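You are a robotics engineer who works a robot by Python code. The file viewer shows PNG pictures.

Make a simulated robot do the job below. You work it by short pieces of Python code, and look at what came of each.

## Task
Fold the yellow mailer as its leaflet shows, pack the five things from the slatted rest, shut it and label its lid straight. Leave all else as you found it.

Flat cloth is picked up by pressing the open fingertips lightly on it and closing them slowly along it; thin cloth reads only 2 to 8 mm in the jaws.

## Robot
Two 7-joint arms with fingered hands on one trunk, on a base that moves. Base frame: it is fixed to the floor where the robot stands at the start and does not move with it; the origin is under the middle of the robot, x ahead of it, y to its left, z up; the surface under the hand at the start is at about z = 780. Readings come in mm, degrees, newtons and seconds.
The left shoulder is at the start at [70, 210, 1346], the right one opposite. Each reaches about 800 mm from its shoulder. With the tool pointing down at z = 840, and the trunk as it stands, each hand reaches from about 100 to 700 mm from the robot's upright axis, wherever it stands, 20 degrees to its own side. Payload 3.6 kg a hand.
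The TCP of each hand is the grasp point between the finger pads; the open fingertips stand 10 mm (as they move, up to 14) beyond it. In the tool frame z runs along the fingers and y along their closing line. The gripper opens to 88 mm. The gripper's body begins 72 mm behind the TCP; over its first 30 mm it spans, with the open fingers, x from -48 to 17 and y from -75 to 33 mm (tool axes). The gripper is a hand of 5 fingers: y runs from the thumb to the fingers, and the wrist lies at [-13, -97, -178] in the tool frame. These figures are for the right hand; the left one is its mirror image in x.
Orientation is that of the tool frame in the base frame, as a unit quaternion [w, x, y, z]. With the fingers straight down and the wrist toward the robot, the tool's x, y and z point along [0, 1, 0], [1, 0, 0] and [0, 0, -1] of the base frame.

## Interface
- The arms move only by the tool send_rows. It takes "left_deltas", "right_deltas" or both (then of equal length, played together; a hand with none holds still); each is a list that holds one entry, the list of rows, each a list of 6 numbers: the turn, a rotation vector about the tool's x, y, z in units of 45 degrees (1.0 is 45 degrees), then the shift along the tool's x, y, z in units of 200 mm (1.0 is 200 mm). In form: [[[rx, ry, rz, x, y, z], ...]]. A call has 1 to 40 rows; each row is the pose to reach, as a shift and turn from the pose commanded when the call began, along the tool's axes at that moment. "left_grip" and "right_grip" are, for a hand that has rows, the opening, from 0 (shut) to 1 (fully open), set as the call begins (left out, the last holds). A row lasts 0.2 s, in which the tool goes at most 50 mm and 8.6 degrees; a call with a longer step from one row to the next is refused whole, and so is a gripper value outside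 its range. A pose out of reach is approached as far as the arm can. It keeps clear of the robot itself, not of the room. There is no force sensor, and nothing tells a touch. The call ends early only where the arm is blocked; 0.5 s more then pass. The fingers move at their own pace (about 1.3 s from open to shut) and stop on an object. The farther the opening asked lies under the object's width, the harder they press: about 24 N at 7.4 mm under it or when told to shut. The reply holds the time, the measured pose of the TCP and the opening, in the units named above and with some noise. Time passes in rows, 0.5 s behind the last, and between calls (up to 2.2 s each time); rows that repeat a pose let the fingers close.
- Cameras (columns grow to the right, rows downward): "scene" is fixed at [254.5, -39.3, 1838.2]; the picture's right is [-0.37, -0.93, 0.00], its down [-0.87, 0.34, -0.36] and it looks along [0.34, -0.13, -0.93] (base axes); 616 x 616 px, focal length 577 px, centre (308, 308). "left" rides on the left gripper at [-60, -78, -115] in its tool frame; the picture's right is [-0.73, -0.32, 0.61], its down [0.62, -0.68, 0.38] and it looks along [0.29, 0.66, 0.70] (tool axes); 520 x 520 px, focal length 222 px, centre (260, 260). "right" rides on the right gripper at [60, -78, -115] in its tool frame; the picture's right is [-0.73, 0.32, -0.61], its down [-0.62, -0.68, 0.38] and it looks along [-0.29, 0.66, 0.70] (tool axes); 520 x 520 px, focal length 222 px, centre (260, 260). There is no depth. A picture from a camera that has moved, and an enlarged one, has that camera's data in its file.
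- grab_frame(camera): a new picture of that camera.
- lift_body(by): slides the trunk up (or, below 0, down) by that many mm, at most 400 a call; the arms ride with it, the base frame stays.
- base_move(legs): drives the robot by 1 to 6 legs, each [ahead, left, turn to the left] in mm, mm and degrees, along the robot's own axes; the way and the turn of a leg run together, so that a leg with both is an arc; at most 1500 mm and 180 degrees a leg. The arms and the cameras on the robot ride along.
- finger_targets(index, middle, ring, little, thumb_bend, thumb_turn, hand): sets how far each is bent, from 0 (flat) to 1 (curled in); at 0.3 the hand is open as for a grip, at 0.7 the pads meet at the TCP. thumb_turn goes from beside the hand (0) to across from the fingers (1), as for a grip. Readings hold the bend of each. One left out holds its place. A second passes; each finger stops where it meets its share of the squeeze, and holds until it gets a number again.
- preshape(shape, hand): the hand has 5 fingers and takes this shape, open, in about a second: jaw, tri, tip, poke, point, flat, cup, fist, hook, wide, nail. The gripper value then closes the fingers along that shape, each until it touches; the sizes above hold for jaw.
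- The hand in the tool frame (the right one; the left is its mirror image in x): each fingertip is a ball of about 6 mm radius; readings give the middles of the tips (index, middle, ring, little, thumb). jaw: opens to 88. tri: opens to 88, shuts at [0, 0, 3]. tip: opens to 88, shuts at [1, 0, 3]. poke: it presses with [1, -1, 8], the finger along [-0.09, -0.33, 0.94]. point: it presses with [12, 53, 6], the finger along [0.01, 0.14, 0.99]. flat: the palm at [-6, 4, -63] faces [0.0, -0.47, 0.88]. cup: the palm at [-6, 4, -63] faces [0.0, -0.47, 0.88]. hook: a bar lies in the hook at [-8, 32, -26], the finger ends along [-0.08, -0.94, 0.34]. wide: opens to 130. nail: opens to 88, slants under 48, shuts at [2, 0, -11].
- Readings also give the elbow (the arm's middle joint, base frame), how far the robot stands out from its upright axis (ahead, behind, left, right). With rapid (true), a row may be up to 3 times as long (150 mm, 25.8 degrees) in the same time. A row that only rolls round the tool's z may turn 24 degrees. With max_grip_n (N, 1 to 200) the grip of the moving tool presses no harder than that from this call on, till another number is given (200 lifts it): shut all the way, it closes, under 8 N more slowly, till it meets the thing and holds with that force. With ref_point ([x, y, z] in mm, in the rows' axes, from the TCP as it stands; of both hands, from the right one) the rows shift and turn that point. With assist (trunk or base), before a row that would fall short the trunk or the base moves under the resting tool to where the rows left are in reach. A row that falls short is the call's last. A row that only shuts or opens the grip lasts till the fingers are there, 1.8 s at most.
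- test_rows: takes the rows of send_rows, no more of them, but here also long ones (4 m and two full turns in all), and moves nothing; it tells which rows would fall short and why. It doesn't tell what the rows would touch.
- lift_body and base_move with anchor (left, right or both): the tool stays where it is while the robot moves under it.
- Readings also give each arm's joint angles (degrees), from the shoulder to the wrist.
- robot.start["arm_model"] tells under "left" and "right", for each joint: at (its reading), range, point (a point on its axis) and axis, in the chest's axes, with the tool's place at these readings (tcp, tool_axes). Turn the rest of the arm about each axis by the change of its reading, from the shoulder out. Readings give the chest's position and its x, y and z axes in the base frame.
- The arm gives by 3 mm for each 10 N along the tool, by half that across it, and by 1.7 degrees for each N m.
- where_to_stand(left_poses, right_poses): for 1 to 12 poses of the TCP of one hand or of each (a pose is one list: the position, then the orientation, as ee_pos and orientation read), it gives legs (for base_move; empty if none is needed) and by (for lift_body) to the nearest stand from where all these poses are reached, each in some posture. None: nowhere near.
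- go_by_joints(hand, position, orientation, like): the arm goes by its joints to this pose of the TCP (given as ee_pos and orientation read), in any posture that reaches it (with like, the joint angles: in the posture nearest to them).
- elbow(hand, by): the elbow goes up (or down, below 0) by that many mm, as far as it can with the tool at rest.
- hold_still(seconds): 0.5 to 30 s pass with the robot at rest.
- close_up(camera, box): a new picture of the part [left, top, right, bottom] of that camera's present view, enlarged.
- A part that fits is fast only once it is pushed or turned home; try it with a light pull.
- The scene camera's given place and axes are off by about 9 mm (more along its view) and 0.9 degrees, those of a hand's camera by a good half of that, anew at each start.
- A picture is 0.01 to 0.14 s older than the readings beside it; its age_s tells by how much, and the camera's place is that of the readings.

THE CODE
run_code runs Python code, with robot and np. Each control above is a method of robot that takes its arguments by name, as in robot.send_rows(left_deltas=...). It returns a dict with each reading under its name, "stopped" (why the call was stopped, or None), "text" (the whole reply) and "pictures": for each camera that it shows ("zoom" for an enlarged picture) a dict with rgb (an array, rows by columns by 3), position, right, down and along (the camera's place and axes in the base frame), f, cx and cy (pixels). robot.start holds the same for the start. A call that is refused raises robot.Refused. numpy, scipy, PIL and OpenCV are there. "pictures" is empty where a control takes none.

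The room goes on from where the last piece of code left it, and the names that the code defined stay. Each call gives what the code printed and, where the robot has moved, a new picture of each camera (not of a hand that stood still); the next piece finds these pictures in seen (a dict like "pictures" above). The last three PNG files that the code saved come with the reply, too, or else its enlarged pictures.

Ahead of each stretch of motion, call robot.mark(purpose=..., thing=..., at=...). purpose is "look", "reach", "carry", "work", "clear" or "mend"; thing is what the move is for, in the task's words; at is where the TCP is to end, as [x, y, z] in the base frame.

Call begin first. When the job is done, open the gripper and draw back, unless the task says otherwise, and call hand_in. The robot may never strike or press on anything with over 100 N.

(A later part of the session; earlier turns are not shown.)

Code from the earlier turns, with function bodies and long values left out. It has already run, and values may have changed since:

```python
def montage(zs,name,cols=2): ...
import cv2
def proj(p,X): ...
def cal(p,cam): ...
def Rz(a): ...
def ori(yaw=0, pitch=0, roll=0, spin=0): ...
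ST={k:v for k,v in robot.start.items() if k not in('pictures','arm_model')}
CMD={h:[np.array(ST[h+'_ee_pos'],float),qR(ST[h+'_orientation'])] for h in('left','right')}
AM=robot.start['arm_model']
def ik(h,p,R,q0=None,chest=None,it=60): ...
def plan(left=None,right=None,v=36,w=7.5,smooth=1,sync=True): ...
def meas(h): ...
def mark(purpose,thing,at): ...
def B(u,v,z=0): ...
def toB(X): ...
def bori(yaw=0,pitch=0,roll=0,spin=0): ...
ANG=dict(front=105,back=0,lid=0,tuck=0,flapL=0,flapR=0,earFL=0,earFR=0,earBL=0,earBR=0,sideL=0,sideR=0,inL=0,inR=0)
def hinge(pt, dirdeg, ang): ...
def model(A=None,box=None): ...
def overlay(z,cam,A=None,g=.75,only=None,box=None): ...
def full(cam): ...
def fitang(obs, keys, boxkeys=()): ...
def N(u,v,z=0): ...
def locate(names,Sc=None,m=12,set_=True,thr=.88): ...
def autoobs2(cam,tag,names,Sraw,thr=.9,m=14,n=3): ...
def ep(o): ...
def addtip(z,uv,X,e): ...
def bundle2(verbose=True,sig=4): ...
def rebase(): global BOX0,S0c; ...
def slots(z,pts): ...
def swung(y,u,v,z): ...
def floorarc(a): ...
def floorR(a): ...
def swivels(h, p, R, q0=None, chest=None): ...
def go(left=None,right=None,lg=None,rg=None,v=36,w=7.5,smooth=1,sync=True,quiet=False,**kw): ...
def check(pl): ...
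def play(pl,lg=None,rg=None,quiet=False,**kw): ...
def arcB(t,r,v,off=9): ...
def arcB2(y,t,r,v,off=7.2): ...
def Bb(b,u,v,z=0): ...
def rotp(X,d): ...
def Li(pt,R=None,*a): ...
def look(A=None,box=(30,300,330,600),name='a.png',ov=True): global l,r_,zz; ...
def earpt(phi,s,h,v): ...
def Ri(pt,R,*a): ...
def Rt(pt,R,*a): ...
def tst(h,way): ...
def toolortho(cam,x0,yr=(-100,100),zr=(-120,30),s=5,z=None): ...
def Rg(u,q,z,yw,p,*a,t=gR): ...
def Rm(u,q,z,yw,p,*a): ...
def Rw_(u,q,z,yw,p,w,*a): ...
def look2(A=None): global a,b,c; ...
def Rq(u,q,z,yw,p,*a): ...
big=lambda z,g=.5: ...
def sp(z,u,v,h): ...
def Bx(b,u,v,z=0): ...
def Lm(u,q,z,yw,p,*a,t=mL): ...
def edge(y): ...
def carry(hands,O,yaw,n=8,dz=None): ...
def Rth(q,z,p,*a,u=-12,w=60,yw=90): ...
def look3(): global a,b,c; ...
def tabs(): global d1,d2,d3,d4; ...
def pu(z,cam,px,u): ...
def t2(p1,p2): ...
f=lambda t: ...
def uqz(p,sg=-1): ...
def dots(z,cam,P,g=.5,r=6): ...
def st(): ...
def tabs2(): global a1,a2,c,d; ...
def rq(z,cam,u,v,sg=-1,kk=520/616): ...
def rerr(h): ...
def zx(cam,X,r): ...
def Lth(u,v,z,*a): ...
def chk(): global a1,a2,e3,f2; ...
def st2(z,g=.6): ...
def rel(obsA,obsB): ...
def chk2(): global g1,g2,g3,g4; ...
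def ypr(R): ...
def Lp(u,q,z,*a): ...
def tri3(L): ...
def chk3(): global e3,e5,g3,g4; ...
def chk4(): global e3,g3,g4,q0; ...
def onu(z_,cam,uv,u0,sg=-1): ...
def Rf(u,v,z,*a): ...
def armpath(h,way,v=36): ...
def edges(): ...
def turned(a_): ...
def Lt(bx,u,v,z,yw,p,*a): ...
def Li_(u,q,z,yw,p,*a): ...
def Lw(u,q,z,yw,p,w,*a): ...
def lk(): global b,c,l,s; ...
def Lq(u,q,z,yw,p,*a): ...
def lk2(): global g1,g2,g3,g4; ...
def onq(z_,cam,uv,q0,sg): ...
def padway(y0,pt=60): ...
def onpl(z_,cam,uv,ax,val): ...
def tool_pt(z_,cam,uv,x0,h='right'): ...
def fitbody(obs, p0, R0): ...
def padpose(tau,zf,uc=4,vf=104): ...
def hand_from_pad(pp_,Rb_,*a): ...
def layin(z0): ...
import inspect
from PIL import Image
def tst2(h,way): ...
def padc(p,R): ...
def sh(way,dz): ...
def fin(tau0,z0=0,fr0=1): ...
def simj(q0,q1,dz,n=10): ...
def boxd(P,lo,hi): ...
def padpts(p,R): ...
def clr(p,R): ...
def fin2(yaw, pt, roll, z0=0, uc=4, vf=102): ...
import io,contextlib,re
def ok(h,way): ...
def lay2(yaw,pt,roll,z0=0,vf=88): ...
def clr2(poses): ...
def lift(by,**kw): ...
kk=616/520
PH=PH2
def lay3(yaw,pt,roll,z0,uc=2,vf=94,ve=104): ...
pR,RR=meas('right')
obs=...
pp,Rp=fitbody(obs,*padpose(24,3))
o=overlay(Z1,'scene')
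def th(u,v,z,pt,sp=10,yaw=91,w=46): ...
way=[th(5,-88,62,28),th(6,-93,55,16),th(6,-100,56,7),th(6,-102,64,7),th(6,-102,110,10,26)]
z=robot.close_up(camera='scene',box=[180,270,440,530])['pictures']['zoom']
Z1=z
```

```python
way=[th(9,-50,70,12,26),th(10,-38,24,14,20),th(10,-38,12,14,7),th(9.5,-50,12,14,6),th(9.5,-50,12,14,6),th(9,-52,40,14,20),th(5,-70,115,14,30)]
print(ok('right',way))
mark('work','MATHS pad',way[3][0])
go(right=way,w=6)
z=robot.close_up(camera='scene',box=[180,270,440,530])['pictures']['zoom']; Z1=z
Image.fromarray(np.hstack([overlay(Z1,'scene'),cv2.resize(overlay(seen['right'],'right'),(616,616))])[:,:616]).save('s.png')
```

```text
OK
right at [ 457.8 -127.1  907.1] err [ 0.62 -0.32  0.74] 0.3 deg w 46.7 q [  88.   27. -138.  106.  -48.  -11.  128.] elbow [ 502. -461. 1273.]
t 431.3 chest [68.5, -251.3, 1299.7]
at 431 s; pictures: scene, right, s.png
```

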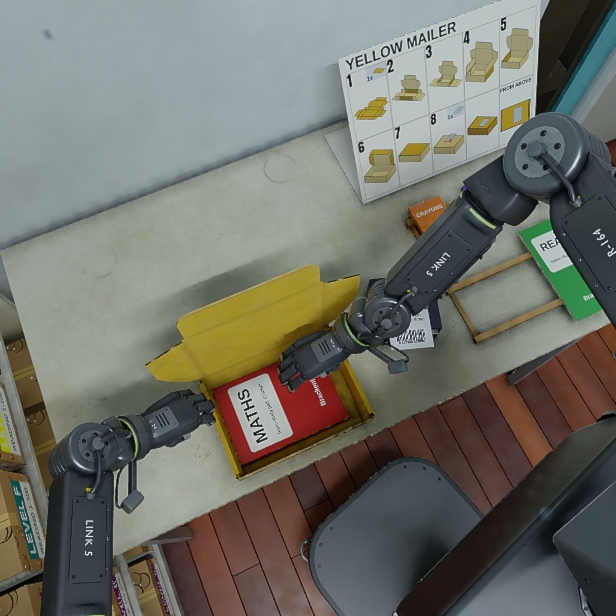

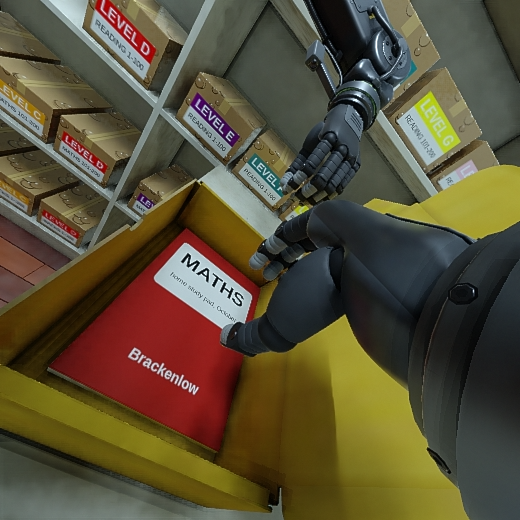

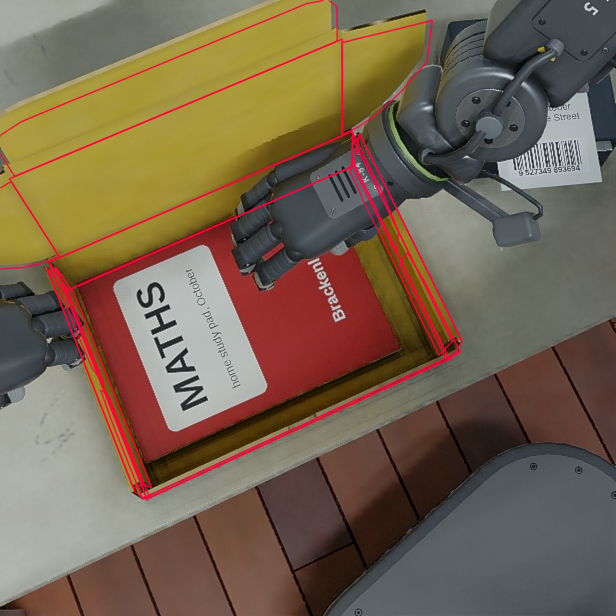

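```python
print(ST['right_fingertips'])
way=[th(10,-38,26,14,30),th(10,-38,9,14,8),th(10,-38,9,14,8)]
mark('mend','MATHS pad',th(9.5,-51,9,14)[0])
go(right=way,w=6)
pR,RR=meas('right'); print('thumb',toB(pR+RR@np.array(ST['right_fingertips'][4])),ST['right_fingertips'][4])
go(right=[th(9.5,-51,9,14,5)])
pR,RR=meas('right'); print('thumb',toB(pR+RR@np.array(ST['right_fingertips'][4])),ST['right_fingertips'][4])
z=robot.close_up(camera='scene',box=[180,270,440,530])['pictures']['zoom']; Z1=z
Image.fromarray(overlay(Z1,'scene')).save('s.png')
```

```text
[[5.8, 28.5, 3.0], [-8.8, 29.3, 3.5], [-23.3, 28.9, -0.1], [-34.9, 30.5, -11.8], [0.3, -29.8, 3.1]]
right at [464.1 -97.2 806.5] err [ 2.98 -2.57  6.14] 1.2 deg w 44.3 q [  63.   23. -119.   82.  -58.    1.  122.] elbow [ 470. -446. 1155.]
t 433.4 chest [64.5, -253.4, 1300.4]
thumb [ 10.83 -38.24  16.81] [1.9, -26.2, 1.5]
right at [ 463.3 -104.1  805.8] err [2.25 3.54 5.44] 0.5 deg w 47.0 q [  61.   26. -117.   83.  -59.    1.  120.] elbow [ 464. -459. 1149.]
t 434.9 chest [66.2, -251.4, 1299.0]
thumb [ 13.07 -41.73  15.97] [-1.3, -23.0, 2.1]
at 435 s; pictures: scene, right, s.png
```

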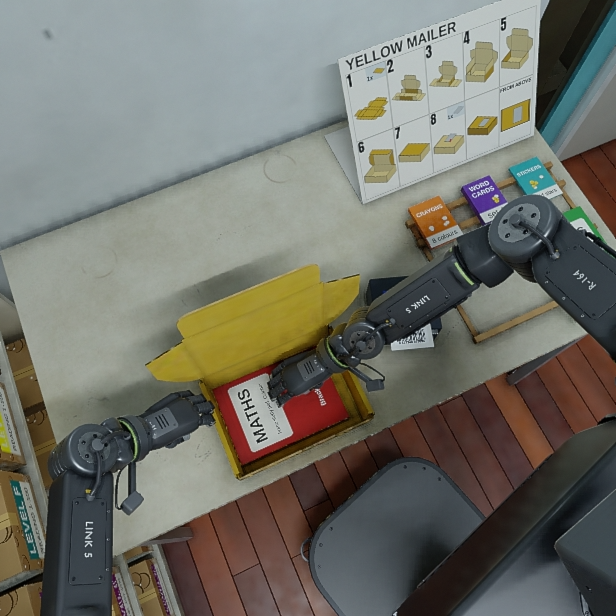

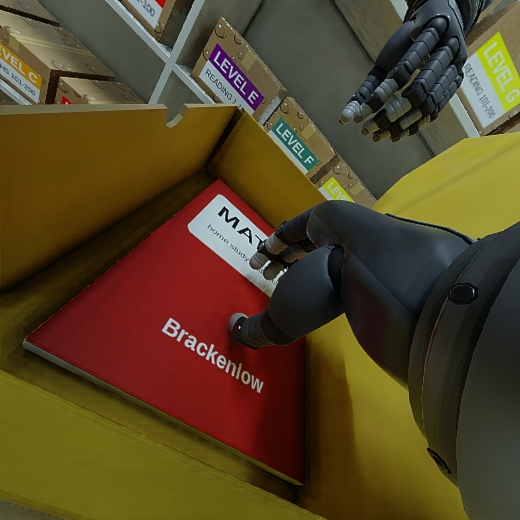

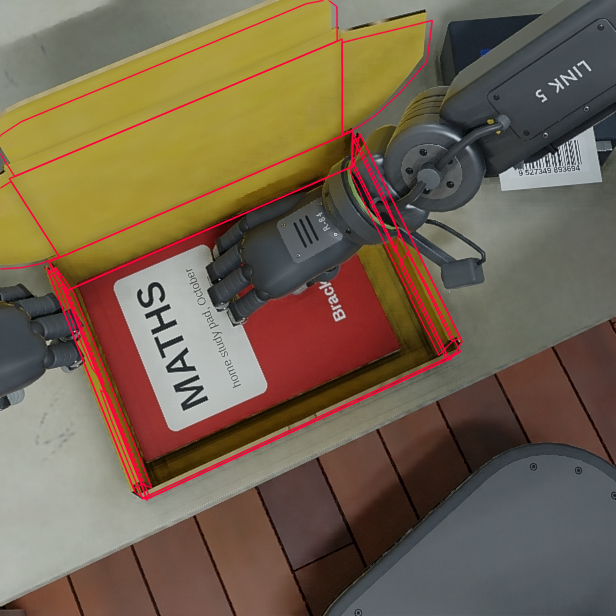

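```python
go(right=[th(9.5,-55,13.5,14,4)])
pR,RR=meas('right'); print('thumb',toB(pR+RR@np.array(ST['right_fingertips'][4])),ST['right_fingertips'][4])
z=robot.close_up(camera='scene',box=[180,270,440,530])['pictures']['zoom']; Z1=z
Image.fromarray(overlay(Z1,'scene')).save('s.png')
```

```text
right at [ 464.7 -110.7  806.4] err [3.52 0.94 1.54] 0.6 deg w 53.2 q [  62.   27. -117.   84.  -59.    0.  120.] elbow [ 464. -464. 1153.]
t 435.9 chest [66.6, -252.6, 1299.0]
thumb [ 12.91 -59.56  17.24] [0.3, -33.7, -1.1]
at 436 s; pictures: scene, right, s.png
```

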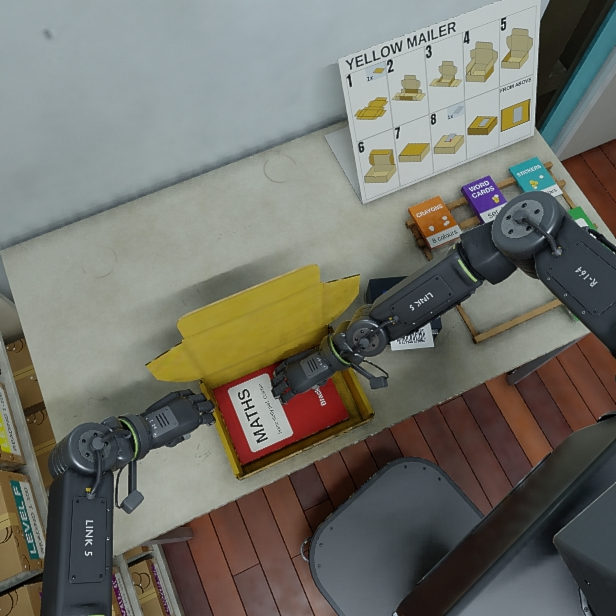

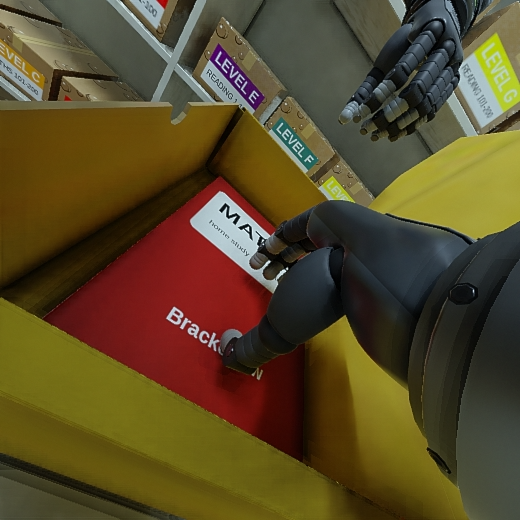

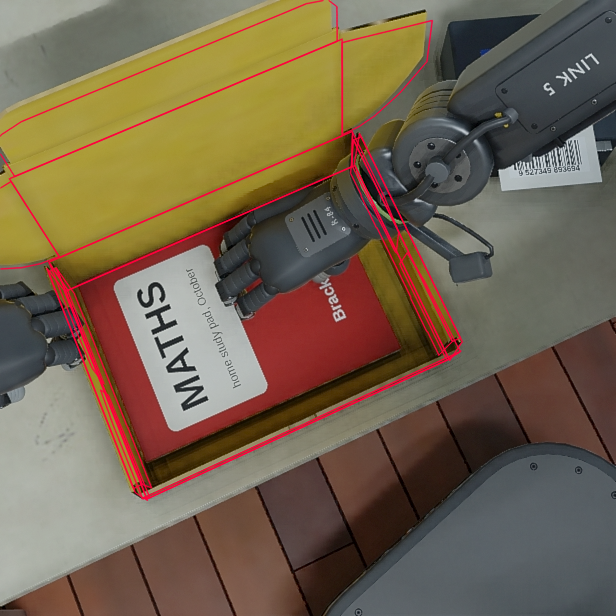

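```python
Rg=ori(1.9,60); e0=np.array([393.5,-722,803.8]); fw=Rz(1.9)@np.array([1,0,0.])
pre=e0-fw*28; grasp=e0+fw*22
for mid in ([th(5,-62,110,14,30),((420,-330,960),ori(60,25)),((370,-560,930),ori(20,48)),(pre+[-8,15,35],ori(4,58))],
            [th(5,-62,110,5,30),((420,-330,960),ori(50,5)),((380,-560,930),ori(10,35)),(pre+[-8,15,35],ori(2,58))]):
    way=mid+[(pre,Rg,22),(grasp,Rg,14)]
    print(ok('right',way))
    for q,e,a_,el,wr in armpath('right',way)[::3]: print(q.round(0),round(e,1),round(a_,1),el.round(0),wr.round(0))
Image.new('RGB',(8,8)).save('s.png')
```

```text
OK
[  65.   27. -120.   87.  -58.   -1.  121.] 0.0 0.0 [ 470. -466. 1164.] [ 480. -249.  968.]
[  84.   30. -133.  105.  -37.  -10.  114.] 0.0 0.0 [ 497. -473. 1253.] [ 472. -264. 1050.]
[  74.   58. -125.  126.  -27.  -21.   89.] 0.0 0.0 [ 436. -613. 1232.] [ 414. -373. 1066.]
[  53.   83. -112.  137.  -54.  -24.  106.] 0.0 0.0 [ 330. -705. 1253.] [ 353. -471. 1078.]
[  37.   92. -119.  132.  -92.  -53.  136.] 0.0 0.0 [ 289. -725. 1279.] [ 275. -556. 1040.]
[  15.   87. -115.  117.  -96.  -80.  148.] 28.1 7.9 [ 289. -722. 1256.] [ 206. -622.  994.]
[-39.  76. -62.  95. -96. -80. 162.] 71.6 20.3 [ 234. -725. 1213.] [ 162. -683.  932.]
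[ -49.   47.  -22.   62. -117.  -80.  171.] 27.0 15.9 [ 124. -685. 1139.] [ 157. -736.  852.]
[ -33.   42.  -30.   41. -117.  -80.  171.] 40.8 25.6 [ 152. -652. 1088.] [ 177. -749.  813.]
[ -29.   45.  -34.   42. -113.  -80.  171.] 31.5 23.5 [ 172. -654. 1087.] [ 212. -746.  812.]
 row 11, 12, 13, 14, 15 (row 11: joint 3, 4 at its end (1 is at the shoulder); short by 35.0 mm and 7.0 degrees; another posture of the arm reaches the last pose;
[  68.   25. -124.   87.  -55.   -3.  122.] 0.0 0.0 [ 476. -455. 1176.] [ 480. -245.  972.]
[  94.   19. -143.  106.  -19.  -13.  110.] 0.0 0.0 [ 503. -419. 1298.] [ 469. -241. 1068.]
[  86.   49. -132.  129.    6.  -33.   74.] 0.0 0.0 [ 468. -571. 1265.] [ 413. -337. 1098.]
[  69.   77. -118.  143.    2.  -44.   70.] 11.3 1.4 [ 365. -685. 1253.] [ 364. -424. 1121.]
[  46.   94. -120.  143.  -52.  -48.  108.] 4.0 0.5 [ 283. -727. 1287.] [ 285. -514. 1086.]
[  26.   93. -121.  130.  -78.  -77.  140.] 0.0 0.0 [ 281. -727. 1285.] [ 220. -584. 1037.]
[-12.  81. -94. 105. -82. -80. 159.] 75.3 21.3 [ 271. -722. 1227.] [ 168. -659.  960.]
[ -50.   47.  -21.   64. -115.  -80.  171.] 22.5 13.7 [ 121. -685. 1140.] [ 156. -728.  853.]
[ -33.   42.  -30.   41. -117.  -80.  171.] 40.8 25.6 [ 152. -652. 1088.] [ 177. -749.  813.]
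[ -29.   45.  -34.   42. -113.  -80.  171.] 31.5 23.5 [ 172. -654. 1087.] [ 212. -746.  812.]
at 437 s; pictures: scene, s.png
```

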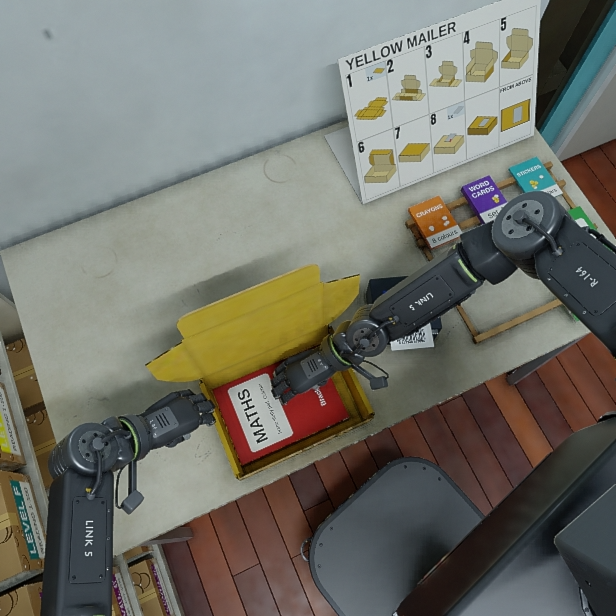

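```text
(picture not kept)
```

```python
rgs=np.array(AM['right']['range'])
def iks(h,p,R,n=40,chest=None,seed=0):
    r_=np.random.default_rng(seed); rg_=np.array(AM[h]['range']); out=[]
    for i in range(n):
        q,e,a_,pts=ik(h,p,R,r_.uniform(rg_[:,0],rg_[:,1]),chest=chest,it=50)
        if e<.5 and a_<.3: out.append((np.minimum(q-rg_[:,0],rg_[:,1]-q).min(),q,pts[3]))
    return sorted(out,key=lambda x:-x[0])
for dz in(0,-50,-100,-150):
    s_=iks('right',grasp-[0,0,dz],Rg); print('dz',dz,len(s_))
    for m_,q,el in s_[:2]: print('   %.0f'%m_,q.round(0),(el+[0,0,dz]).round(0))
for pt in(50,55):
    s_=iks('right',grasp,ori(1.9,pt)); print('pt',pt,len(s_))
    for m_,q,el in s_[:2]: print('   %.0f'%m_,q.round(0),el.round(0))
Image.new('RGB',(8,8)).save('s.png')
```

```text
dz 0 10
   6 [-25.  17.  46.  42. -17.  75.  39.] [ 130. -570. 1032.]
   6 [-24.  16.  50.  42. -22.  75.  40.] [ 133. -565. 1028.]
dz -50 11
   15 [-29.   8.  59.  64. -32.  66.  52.] [  91. -536.  979.]
   15 [-47.  32.  14.  64.  32.  66.  18.] [  86. -643. 1054.]
dz -100 10
   18 [-29.   2.  68.  79. -43.  63.  65.] [  77. -509.  925.]
   18 [-28.   2.  68.  79. -44.  63.  65.] [  78. -508.  925.]
dz -150 11
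   25 [-37.   2.  64.  91. -37.  54.  68.] [  42. -521.  897.]
   23 [-31.  -0.  70.  91. -46.  58.  74.] [  59. -503.  882.]
pt 50 13
   17 [-24.   8.  63.  58. -46.  64.  55.] [ 111. -533. 1021.]
   17 [-24.   8.  63.  58. -47.  64.  56.] [ 112. -532. 1020.]
pt 55 12
   13 [-26.  13.  54.  51. -30.  68.  46.] [ 115. -553. 1028.]
   12 [-39.  34.   4.  51.  34.  69.  19.] [ 119. -638. 1083.]
at 437 s; pictures: s.png
```

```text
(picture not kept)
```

```python
out1=[th(5,-62,110,14,30),((420,-330,960),ori(60,25)),((370,-560,930),ori(20,48)),(pre+[-8,15,35],ori(4,58)),(pre,Rg,22),(grasp,Rg,14)]
with contextlib.redirect_stdout(io.StringIO()): L3=lay3(95,50,-4,7,vf=86,ve=96)
back=[(grasp+[20,0,80],Rg),(grasp+[35,0,160],Rg),((440,-600,1020),ori(10,58)),((425,-420,1055),ori(35,56,-2)),((405,-300,1050),ori(72,52,-4)),((428,-210,1050),ori(90,50,-3)),(L3[0][0]+[0,0,90],L3[0][1])]+L3
print(ok('right',out1+back[:2])); print(ok('right',out1+back))
# with a wrist that crosses to the other side at the start
for first in ([th(5,-55,60,22,30),th(0,-80,125,36,30),((410,-330,950),ori(62,42))],[th(5,-55,60,8,30),th(0,-80,125,0,30),((410,-330,950),ori(62,30))]):
    o_=first+out1[2:]
    print(ok('right',o_)); print(ok('right',o_+back))
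Image.new('RGB',(8,8)).save('s.png')
```

```text
OK
OK
OK
OK
OK
OK
at 437 s; pictures: scene, s.png
```

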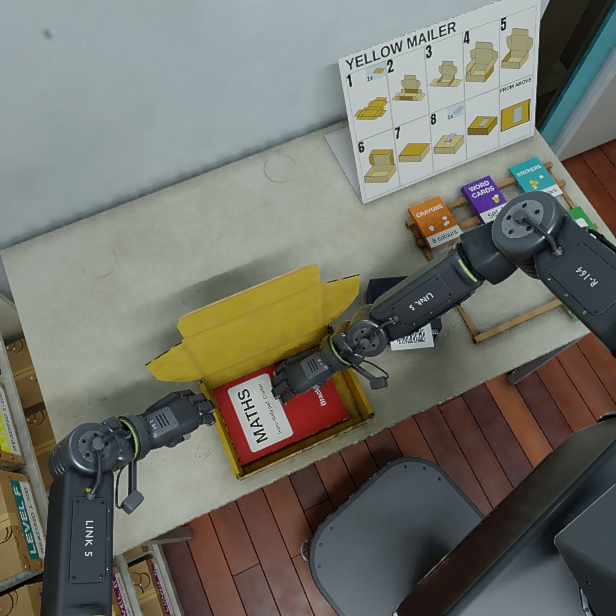

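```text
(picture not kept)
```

```python
mark('reach','READING pad',grasp)
go(right=out1[:-1],rg=.23,v=42,w=8)
z=robot.close_up(camera='right',box=[130,150,390,410])['pictures']['zoom']; Z1=z
Image.fromarray(z['rgb']).save('s.png'); print(ST['right_fingertips'])
```

```text
right at [ 366.6 -723.3  803. ] err [ 1.08 -0.37 -0.8 ] 0.3 deg w 19.3 q [-30.  16.  46.  40. -16.  80.  38.] elbow [ 110. -570. 1038.]
t 443.3 chest [64.8, -254.6, 1299.1]
[[5.2, 16.1, 3.9], [-10.1, 16.0, 4.0], [-22.6, 16.6, -0.3], [-35.2, 17.6, -10.5], [0.0, -17.5, 3.2]]
at 443 s; pictures: scene, right, s.png
```

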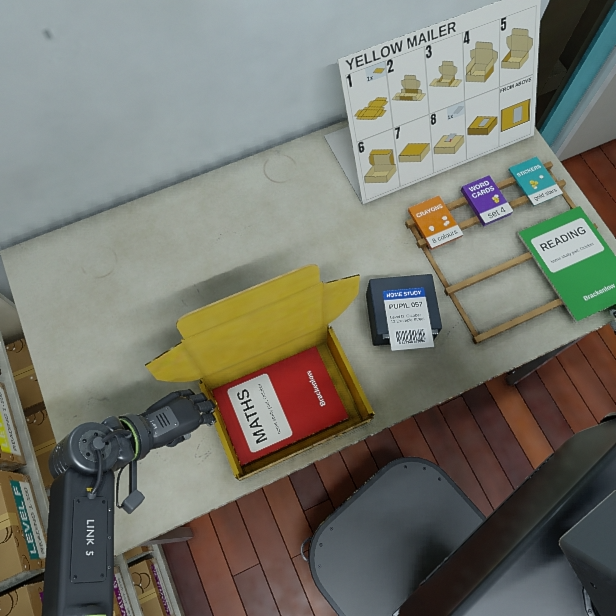

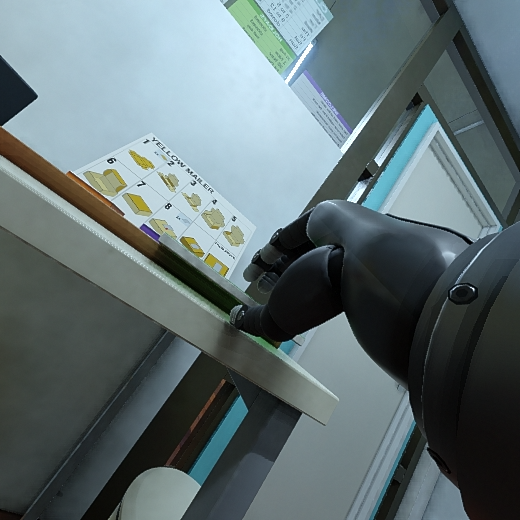

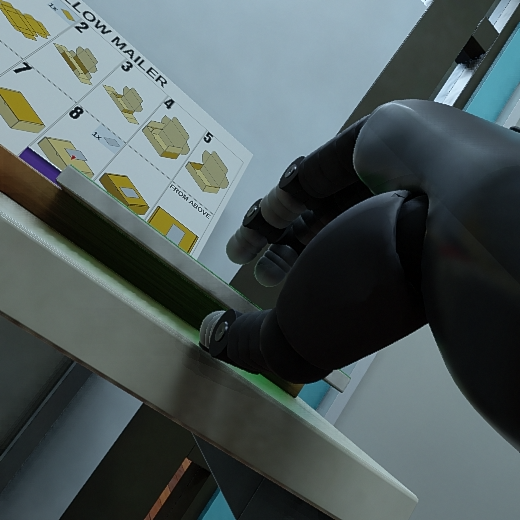

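```python
pc=cal(Z1,'right')
print(proj(pc,np.array([[391,-649,805.5],[391,-649,798.7],[396,-795,805.5],[396,-795,798.7]])))
zs=robot.close_up(camera='scene',box=[520,190,616,330])['pictures']['zoom']
print(zs['rgb'].shape)
SM=[robot.close_up(camera='scene',box=b)['pictures']['zoom'] for b in([385,170,485,270],[440,150,540,250],[490,130,590,230])]
print(proj(cal(seen['scene'],'scene'),np.array([[391,-649,805.5]])))
montage([s['rgb'] for s in SM],'s.png')
```

```text
[[ 60.2  158.88]
 [ 46.58 174.14]
 [347.04 377.98]
 [338.69 391.46]]
(616, 616, 3)
[[577.01 320.44]]
at 443 s; pictures: s.png
```

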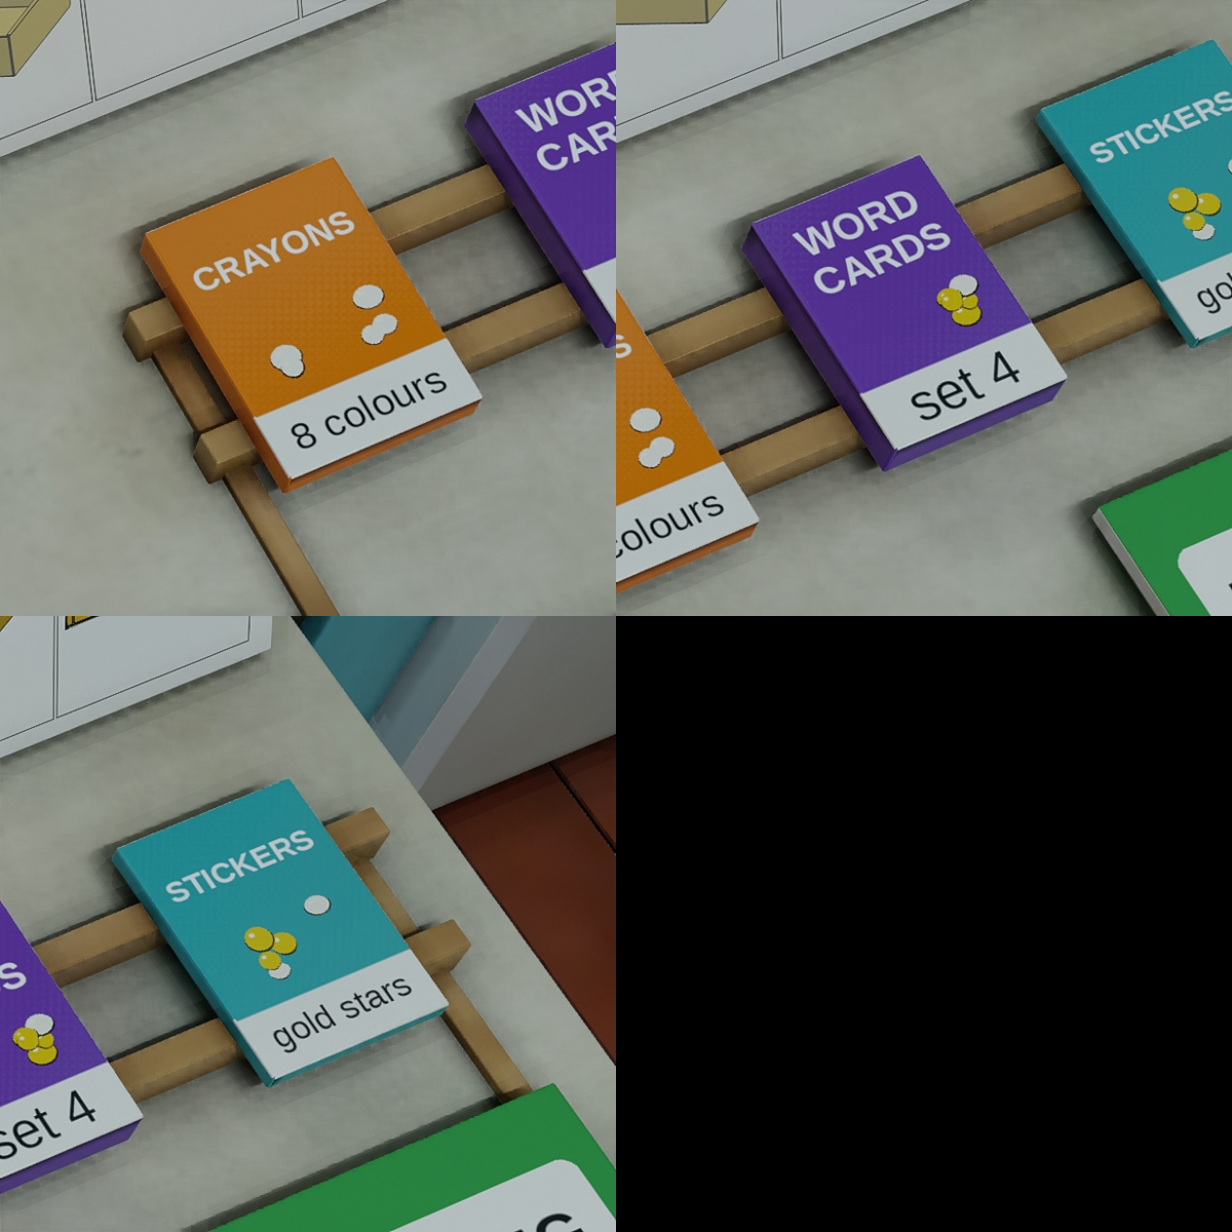

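```python
grasp=e0+fw*25
go(right=[(grasp,Rg,14)])
go(right=[(grasp,Rg)],rg=0,max_grip_n=200)
print(ST['right_width'],ST['right_fingertips'])
assert 3<ST['right_width']<11
mark('carry','READING pad',B(2,-68,88))
go(right=[(grasp+[3,0,25],Rg,12),(grasp+[16,0,85],Rg,22),(grasp+[30,0,170],Rg,28),((442,-640,1015),ori(8,58),30)])
z=robot.close_up(camera='scene',box=[416,170,616,370])['pictures']['zoom']; Z1=z
Image.fromarray(z['rgb']).save('s.png'); print(ST['right_fingertips'])
```

```text
right at [ 419.1 -722.   802.9] err [ 0.61 -0.83 -0.9 ] 0.3 deg w 19.6 q [-25.  18.  44.  41. -16.  75.  38.] elbow [ 132. -572. 1033.]
t 444.7 chest [65.2, -254.8, 1299.1]
right at [ 420.6 -720.4  807.4] err [2.11 0.77 3.6 ] 1.3 deg w 7.3 q [-25.  18.  45.  40. -16.  76.  38.] elbow [ 136. -572. 1032.]
t 446.2 chest [64.5, -254.1, 1299.2]
7.3 [[6.2, 6.2, 3.1], [-8.1, 7.8, 3.0], [-22.8, 6.0, 0.3], [-34.8, 3.3, -10.2], [0.2, -12.6, 1.7]]
right at [ 443.1 -641.  1014.8] err [ 1.1 -1.  -0.2] 0.2 deg w 5.3 q [-56.   8.  47. 114. -16.  33.  57.] elbow [ -11. -567. 1115.]
t 449.4 chest [66.2, -253.0, 1299.6]
[[5.4, 6.6, 3.2], [-8.8, 3.7, 2.3], [-23.7, 1.7, -0.9], [-34.8, 3.3, -10.2], [2.0, -8.8, -0.6]]
at 449 s; pictures: scene, right, s.png
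```

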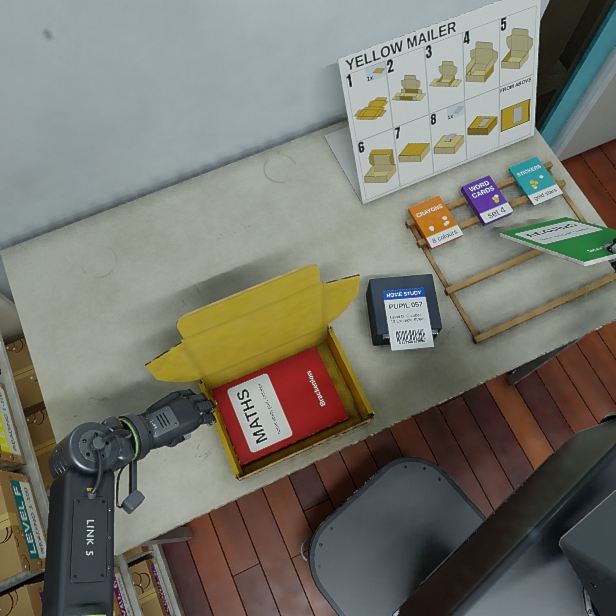

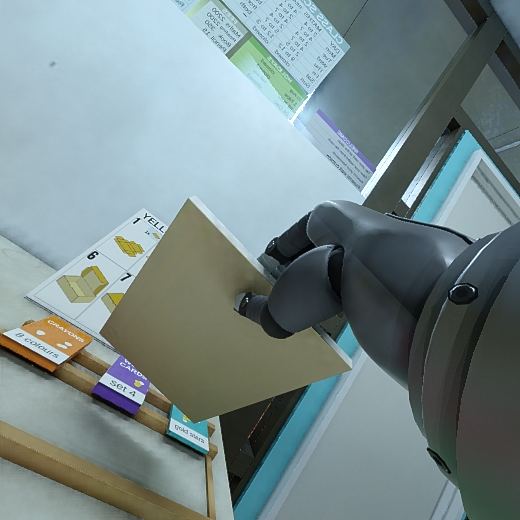

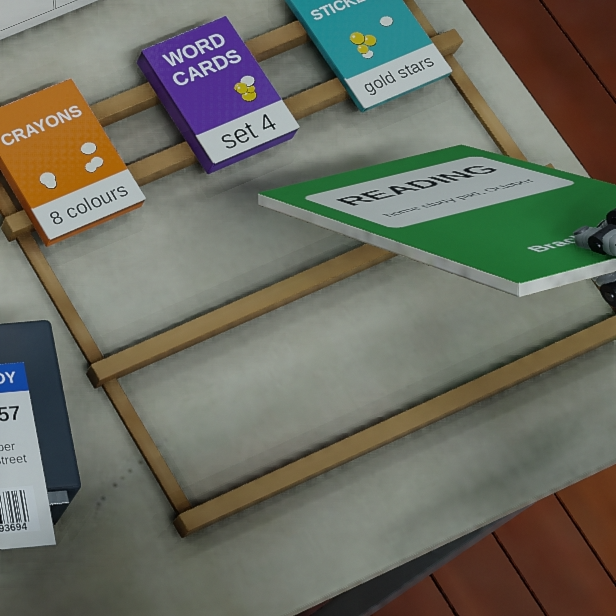

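```python
SMR=robot.close_up(camera='right',box=[0,290,220,510])['pictures']['zoom']
pR,RR=meas('right')
obs=[(Z1,'scene',(258,195),(207,73,3.4)),(Z1,'scene',(461,145),(207,-73,3.4)),(Z1,'scene',(518,282),(0,73,3.4)),
(seen['right'],'right',(100*kk,333*kk),(207,73,-3.4)),(seen['right'],'right',(193*kk,423*kk),(207,-73,-3.4)),(seen['right'],'right',(350*kk,370*kk),(0,-73,-3.4)),(seen['right'],'right',(188*kk,198*kk),(0,73,-3.4))]
pp,Rp=fitbody(obs,pR+RR@PH[0],RR@PH[1])
PH=(RR.T@(pp-pR),RR.T@Rp); print(PH); tcp_pad=-(PH[1].T@PH[0]); print(tcp_pad)
for a in[(92,50,-1.5),(100,50,-6),(108,50,-11)]: fin2(*a,z0=7,uc=3,vf=88)
Image.fromarray(SMR['rgb']).resize((1040,1040),Image.LANCZOS).save('s.png')
```

```text
res [2.  1.2 1.1 2.9 0.8 0.1 1. ]
(array([  0.73,   3.55, -19.76]), array([[-0.04,  0.97, -0.26],
       [-0.24,  0.24,  0.94],
       [ 0.97,  0.1 ,  0.22]]))
[20.05  0.36  1.17]
tau 53.6 az 85.8 corner dz 7.7
far corners [74. 72.  9.] [-68. 104.  24.] tcp [ -5. -22. 168.]
tau 53.1 az 86.5 corner dz 4.2
far corners [75. 78.  9.] [-69.  98.  17.] tcp [ -4. -23. 163.]
tau 52.1 az 86.7 corner dz 0.3
far corners [76. 83.  9.] [-70.  93.  10.] tcp [ -4. -26. 158.]
at 449 s; pictures: s.png
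```

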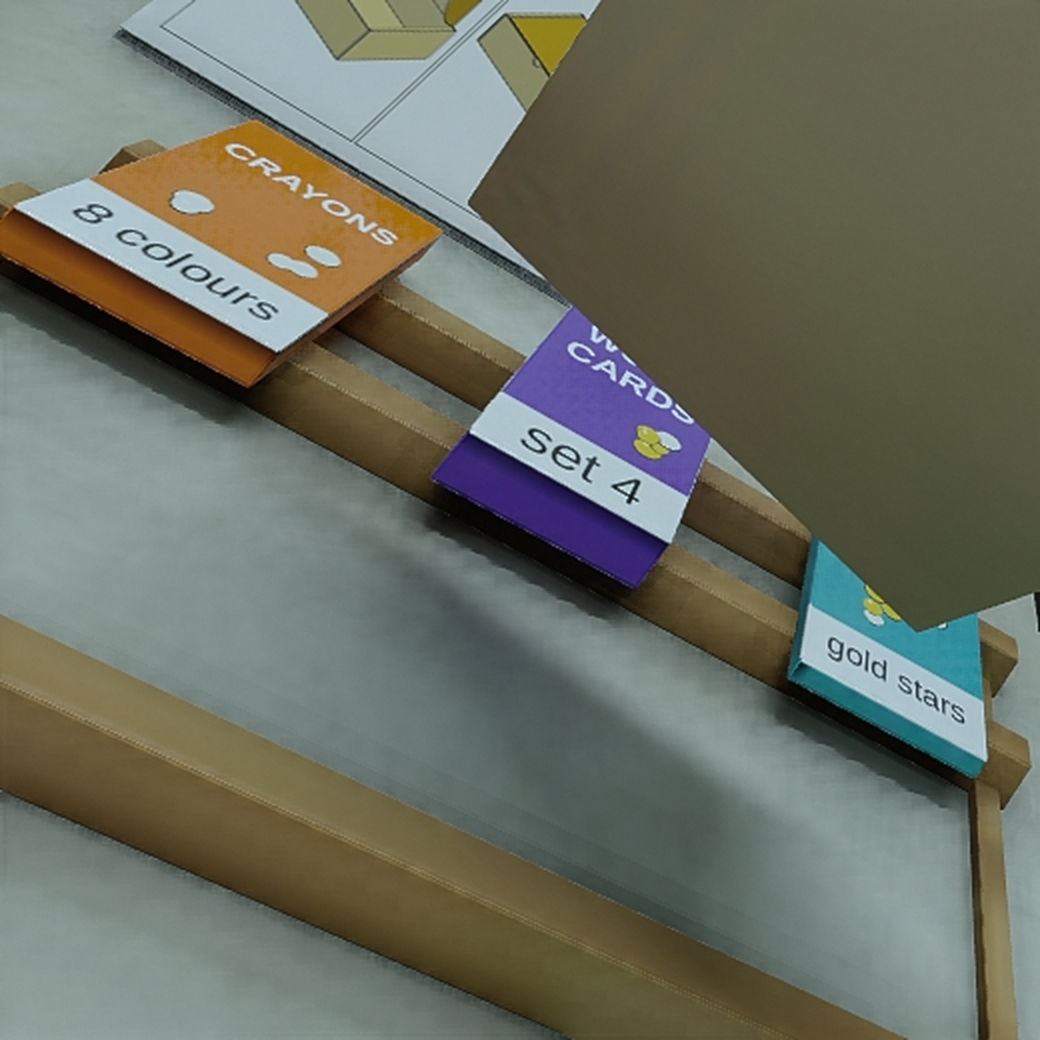

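```python
pT,RT,tau=fin2(107,50,-8,z0=7,uc=3,vf=84)
way=[((432,-520,1045),ori(22,57,-1)),((422,-420,1058),ori(40,56,-2)),((403,-300,1055),ori(78,52,-5)),((425,-210,1052),ori(100,50,-7)),(pT+[0,0,95],RT)]
pl=plan(right=way,v=16,w=4)['right']; print(clr2(pl))
L3=lay3(107,50,-8,7,uc=3,vf=84,ve=96)
print(ok('right',way+L3))
go(right=way,v=32,w=6.5)
z=robot.close_up(camera='scene',box=[180,250,440,510])['pictures']['zoom']; Z1=z
Image.fromarray(z['rgb']).save('s.png')
```

```text
tau 52.7 az 90.3 corner dz 2.6
far corners [76. 81.  9.] [-70.  87.  14.] tcp [  3. -28. 161.]
{'disp': 45, 'lid': 15, 'rest': 46, 'wallR': 42, 'left': 10, 'minx': 335}
tau 52.7 az 90.3 corner dz 2.6
far corners [76. 81.  9.] [-70.  87.  14.] tcp [  3. -28. 161.]
OK
right at [ 456.7 -111.6 1038. ] err [ 1.12  1.15 -0.49] 0.2 deg w 3.8 q [ 26.  40. -50. 107. -53.  36.  94.] elbow [ 376. -564. 1087.]
t 454.2 chest [67.3, -252.7, 1299.6]
at 454 s; pictures: scene, right, s.png
```

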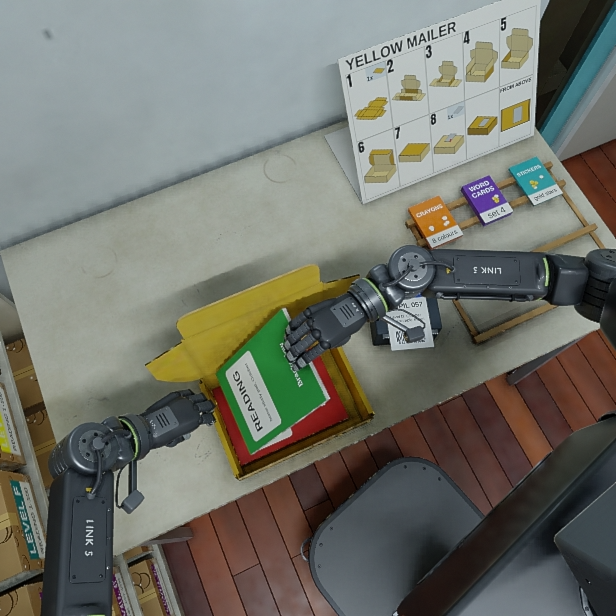

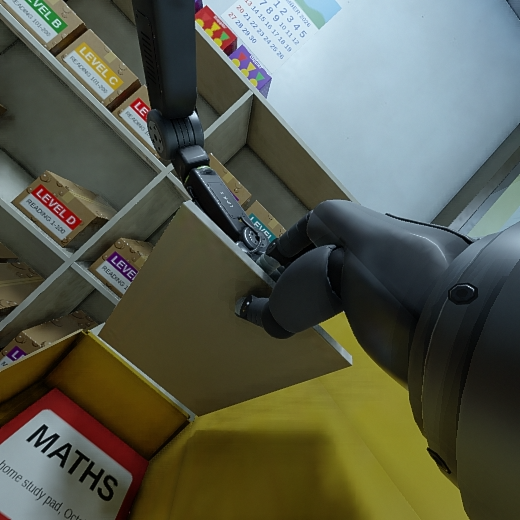

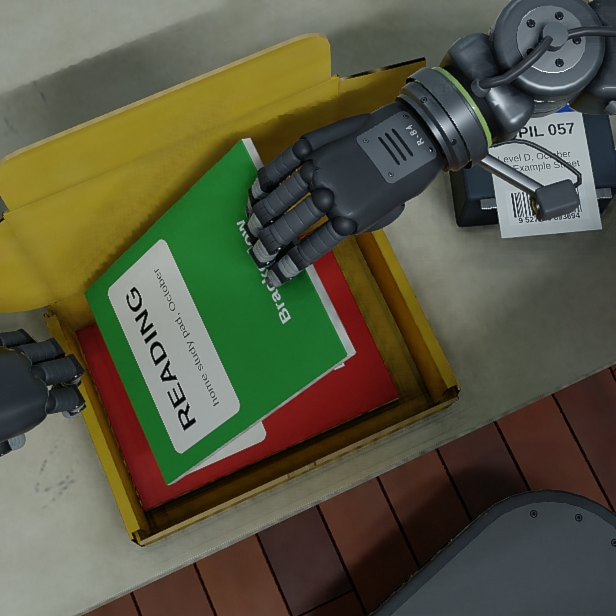

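```python
pR,RR=meas('right')
obs=[(Z1,'scene',(241,140),(0,-73,3.4)),(Z1,'scene',(347,357),(0,73,3.4)),(Z1,'scene',(168,485),(207,73,3.4)),(Z1,'scene',(85,293),(207,-73,3.4)),
(seen['right'],'right',(97*kk,335*kk),(207,73,-3.4)),(seen['right'],'right',(194*kk,416*kk),(207,-73,-3.4)),(seen['right'],'right',(351*kk,366*kk),(0,-73,-3.4)),(seen['right'],'right',(184*kk,203*kk),(0,73,-3.4))]
pp,Rp=fitbody(obs,pR+RR@PH[0],RR@PH[1])
PH=(RR.T@(pp-pR),RR.T@Rp); print(PH); tcp_pad=-(PH[1].T@PH[0]); print(tcp_pad)
for c_ in padc(pR,RR): print(toB(c_).round(1))
L3=lay3(104,50,-7,7,uc=4,vf=90,ve=97)
for w_ in L3: print(toB(w_[0]))
print(ok('right',L3))
Image.new('RGB',(8,8)).save('s.png')
```

```text
res [0.8 0.2 1.9 1.8 0.8 4.  1.  0.2]
(array([ -2.23,   4.41, -20.19]), array([[-0.03,  0.98, -0.19],
       [-0.22,  0.18,  0.96],
       [ 0.98,  0.07,  0.21]]))
[20.57  2.9  -0.43]
[ 80.7 -38.  272. ]
[-65.3 -40.9 272.2]
[ 78.   89.5 109. ]
[-68.   86.7 109.2]
tau 52.0 az 89.7 corner dz 1.0
far corners [77. 88.  9.] [-69.  92.  11.] tcp [  0. -25. 157.]
[  0.47 -25.14 164.59]
[  0.47 -25.14 153.59]
[  1.1  -43.75 135.7 ]
[  1.1  -58.75 112.06]
[  1.1  -73.48  84.94]
OK
at 454 s; pictures: scene, s.png
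```

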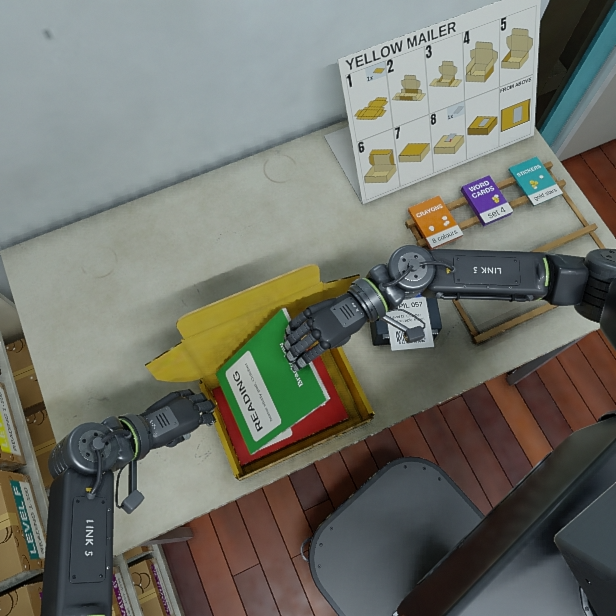

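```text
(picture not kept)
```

```python
go(right=[(L3[0][0]+[0,0,25],L3[0][1],28)]+L3)
z=robot.close_up(camera='scene',box=[180,270,440,530])['pictures']['zoom']; Z1=z
Image.fromarray(z['rgb']).save('s.png')
```

```text
right at [ 455.2 -157.2  868.7] err [0.4  0.81 1.36] 1.5 deg w 7.7 q [ 15.  37. -52.  90. -54.  36.  77.] elbow [ 330. -566. 1054.]
t 457.1 chest [65.9, -253.4, 1300.0]
at 457 s; pictures: scene, right, s.png
```

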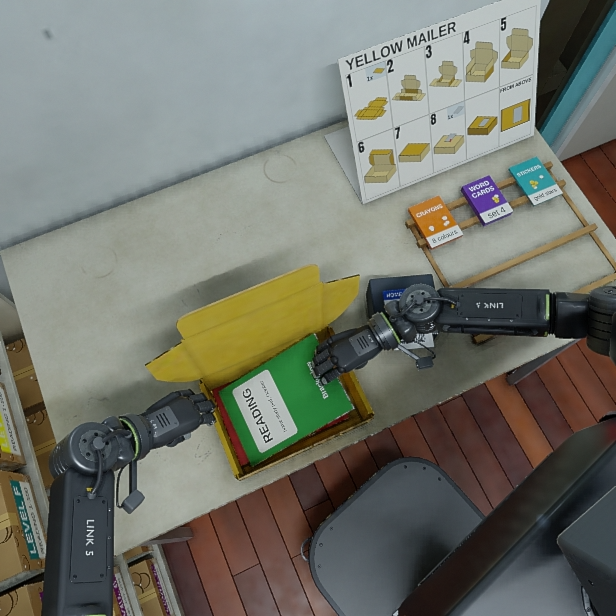

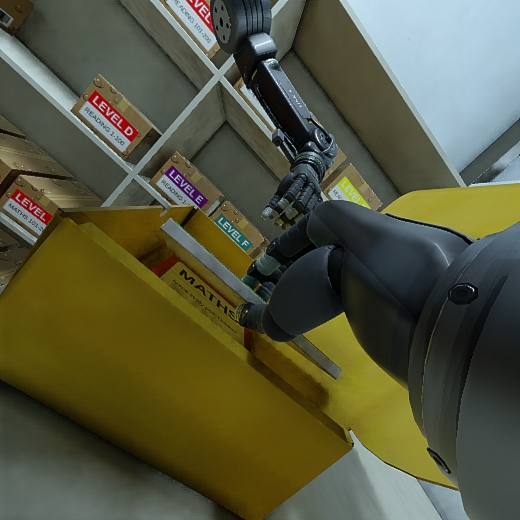

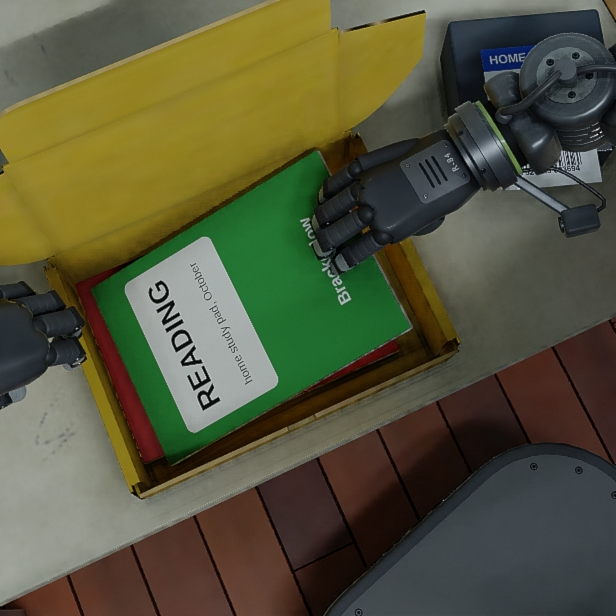

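```python
pR,RR=meas('right')
obs=[(Z1,'scene',(316,148),(0,-73,3.4)),(Z1,'scene',(411,327),(0,73,3.4)),(Z1,'scene',(169,465),(207,73,3.4)),(Z1,'scene',(91,288),(207,-73,3.4)),
(seen['right'],'right',(168*kk,219*kk),(0,73,3.4)),(seen['right'],'right',(337*kk,379*kk),(0,-73,-3.4))]
pp,Rp=fitbody(obs,*padpose(24,10))
for a in(0,207):
    for b in(-73,73): print(toB(pp+Rp@np.array([a,b,0])).round(1))
print('tips',[toB(pR+RR@np.array(t)).round(1) for t in ST['right_fingertips']], ST['right_fingertips'])
Image.new('RGB',(8,8)).save('s.png')
```

```text
res [2.2 0.9 0.8 0.8 1.7 1.8]
[ 81.3 -89.6  91.1]
[-64.6 -95.4  89.6]
[ 74.3 103.4  16.6]
[-71.6  97.6  15.1]
tips [array([ -2.8, -67.2,  87.1]), array([ 10.5, -64.3,  88.8]), array([ 24.6, -68.2,  89.5]), array([ 36.5, -73.6,  97.8]), array([  5.5, -83. ,  76.1])] [[3.8, 5.2, 2.8], [-9.7, 7.2, 3.2], [-23.5, 3.2, 0.1], [-35.3, 3.1, -9.9], [-2.6, -14.7, 1.5]]
at 457 s; pictures: s.png
```

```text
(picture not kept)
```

```python
p_,R_=CMD['right']; d_=B(-1,-9,0)-B(0,0,0)
go(right=[(p_+d_,bori(94,35,-2),8)])
way=[th(5,-98,72,26),th(5,-103,69,14),th(5,-109,73,5),th(5,-112,84,5),th(5,-112,112,8,26)]
mark('clear','READING pad',way[-1][0])
go(right=way,rg=46/88,w=6)
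z=robot.close_up(camera='scene',box=[180,270,440,530])['pictures']['zoom']; Z1=z
Image.fromarray(overlay(Z1,'scene')).save('s.png')
```

```text
right at [ 453.6 -165.7  868. ] err [-0.49  1.34  0.66] 1.5 deg w 7.3 q [ 15.  40. -53.  93. -56.  32.  81.] elbow [ 331. -578. 1061.]
t 458.3 chest [66.7, -253.9, 1301.0]
right at [ 458.7 -168.8  898.8] err [ 0.17 -0.83 -1.62] 0.2 deg w 46.0 q [  45.   45.  -81.  109. -115.   35.  163.] elbow [ 419. -568. 1136.]
t 460.8 chest [68.2, -254.2, 1299.0]
at 461 s; pictures: scene, right, s.png
```

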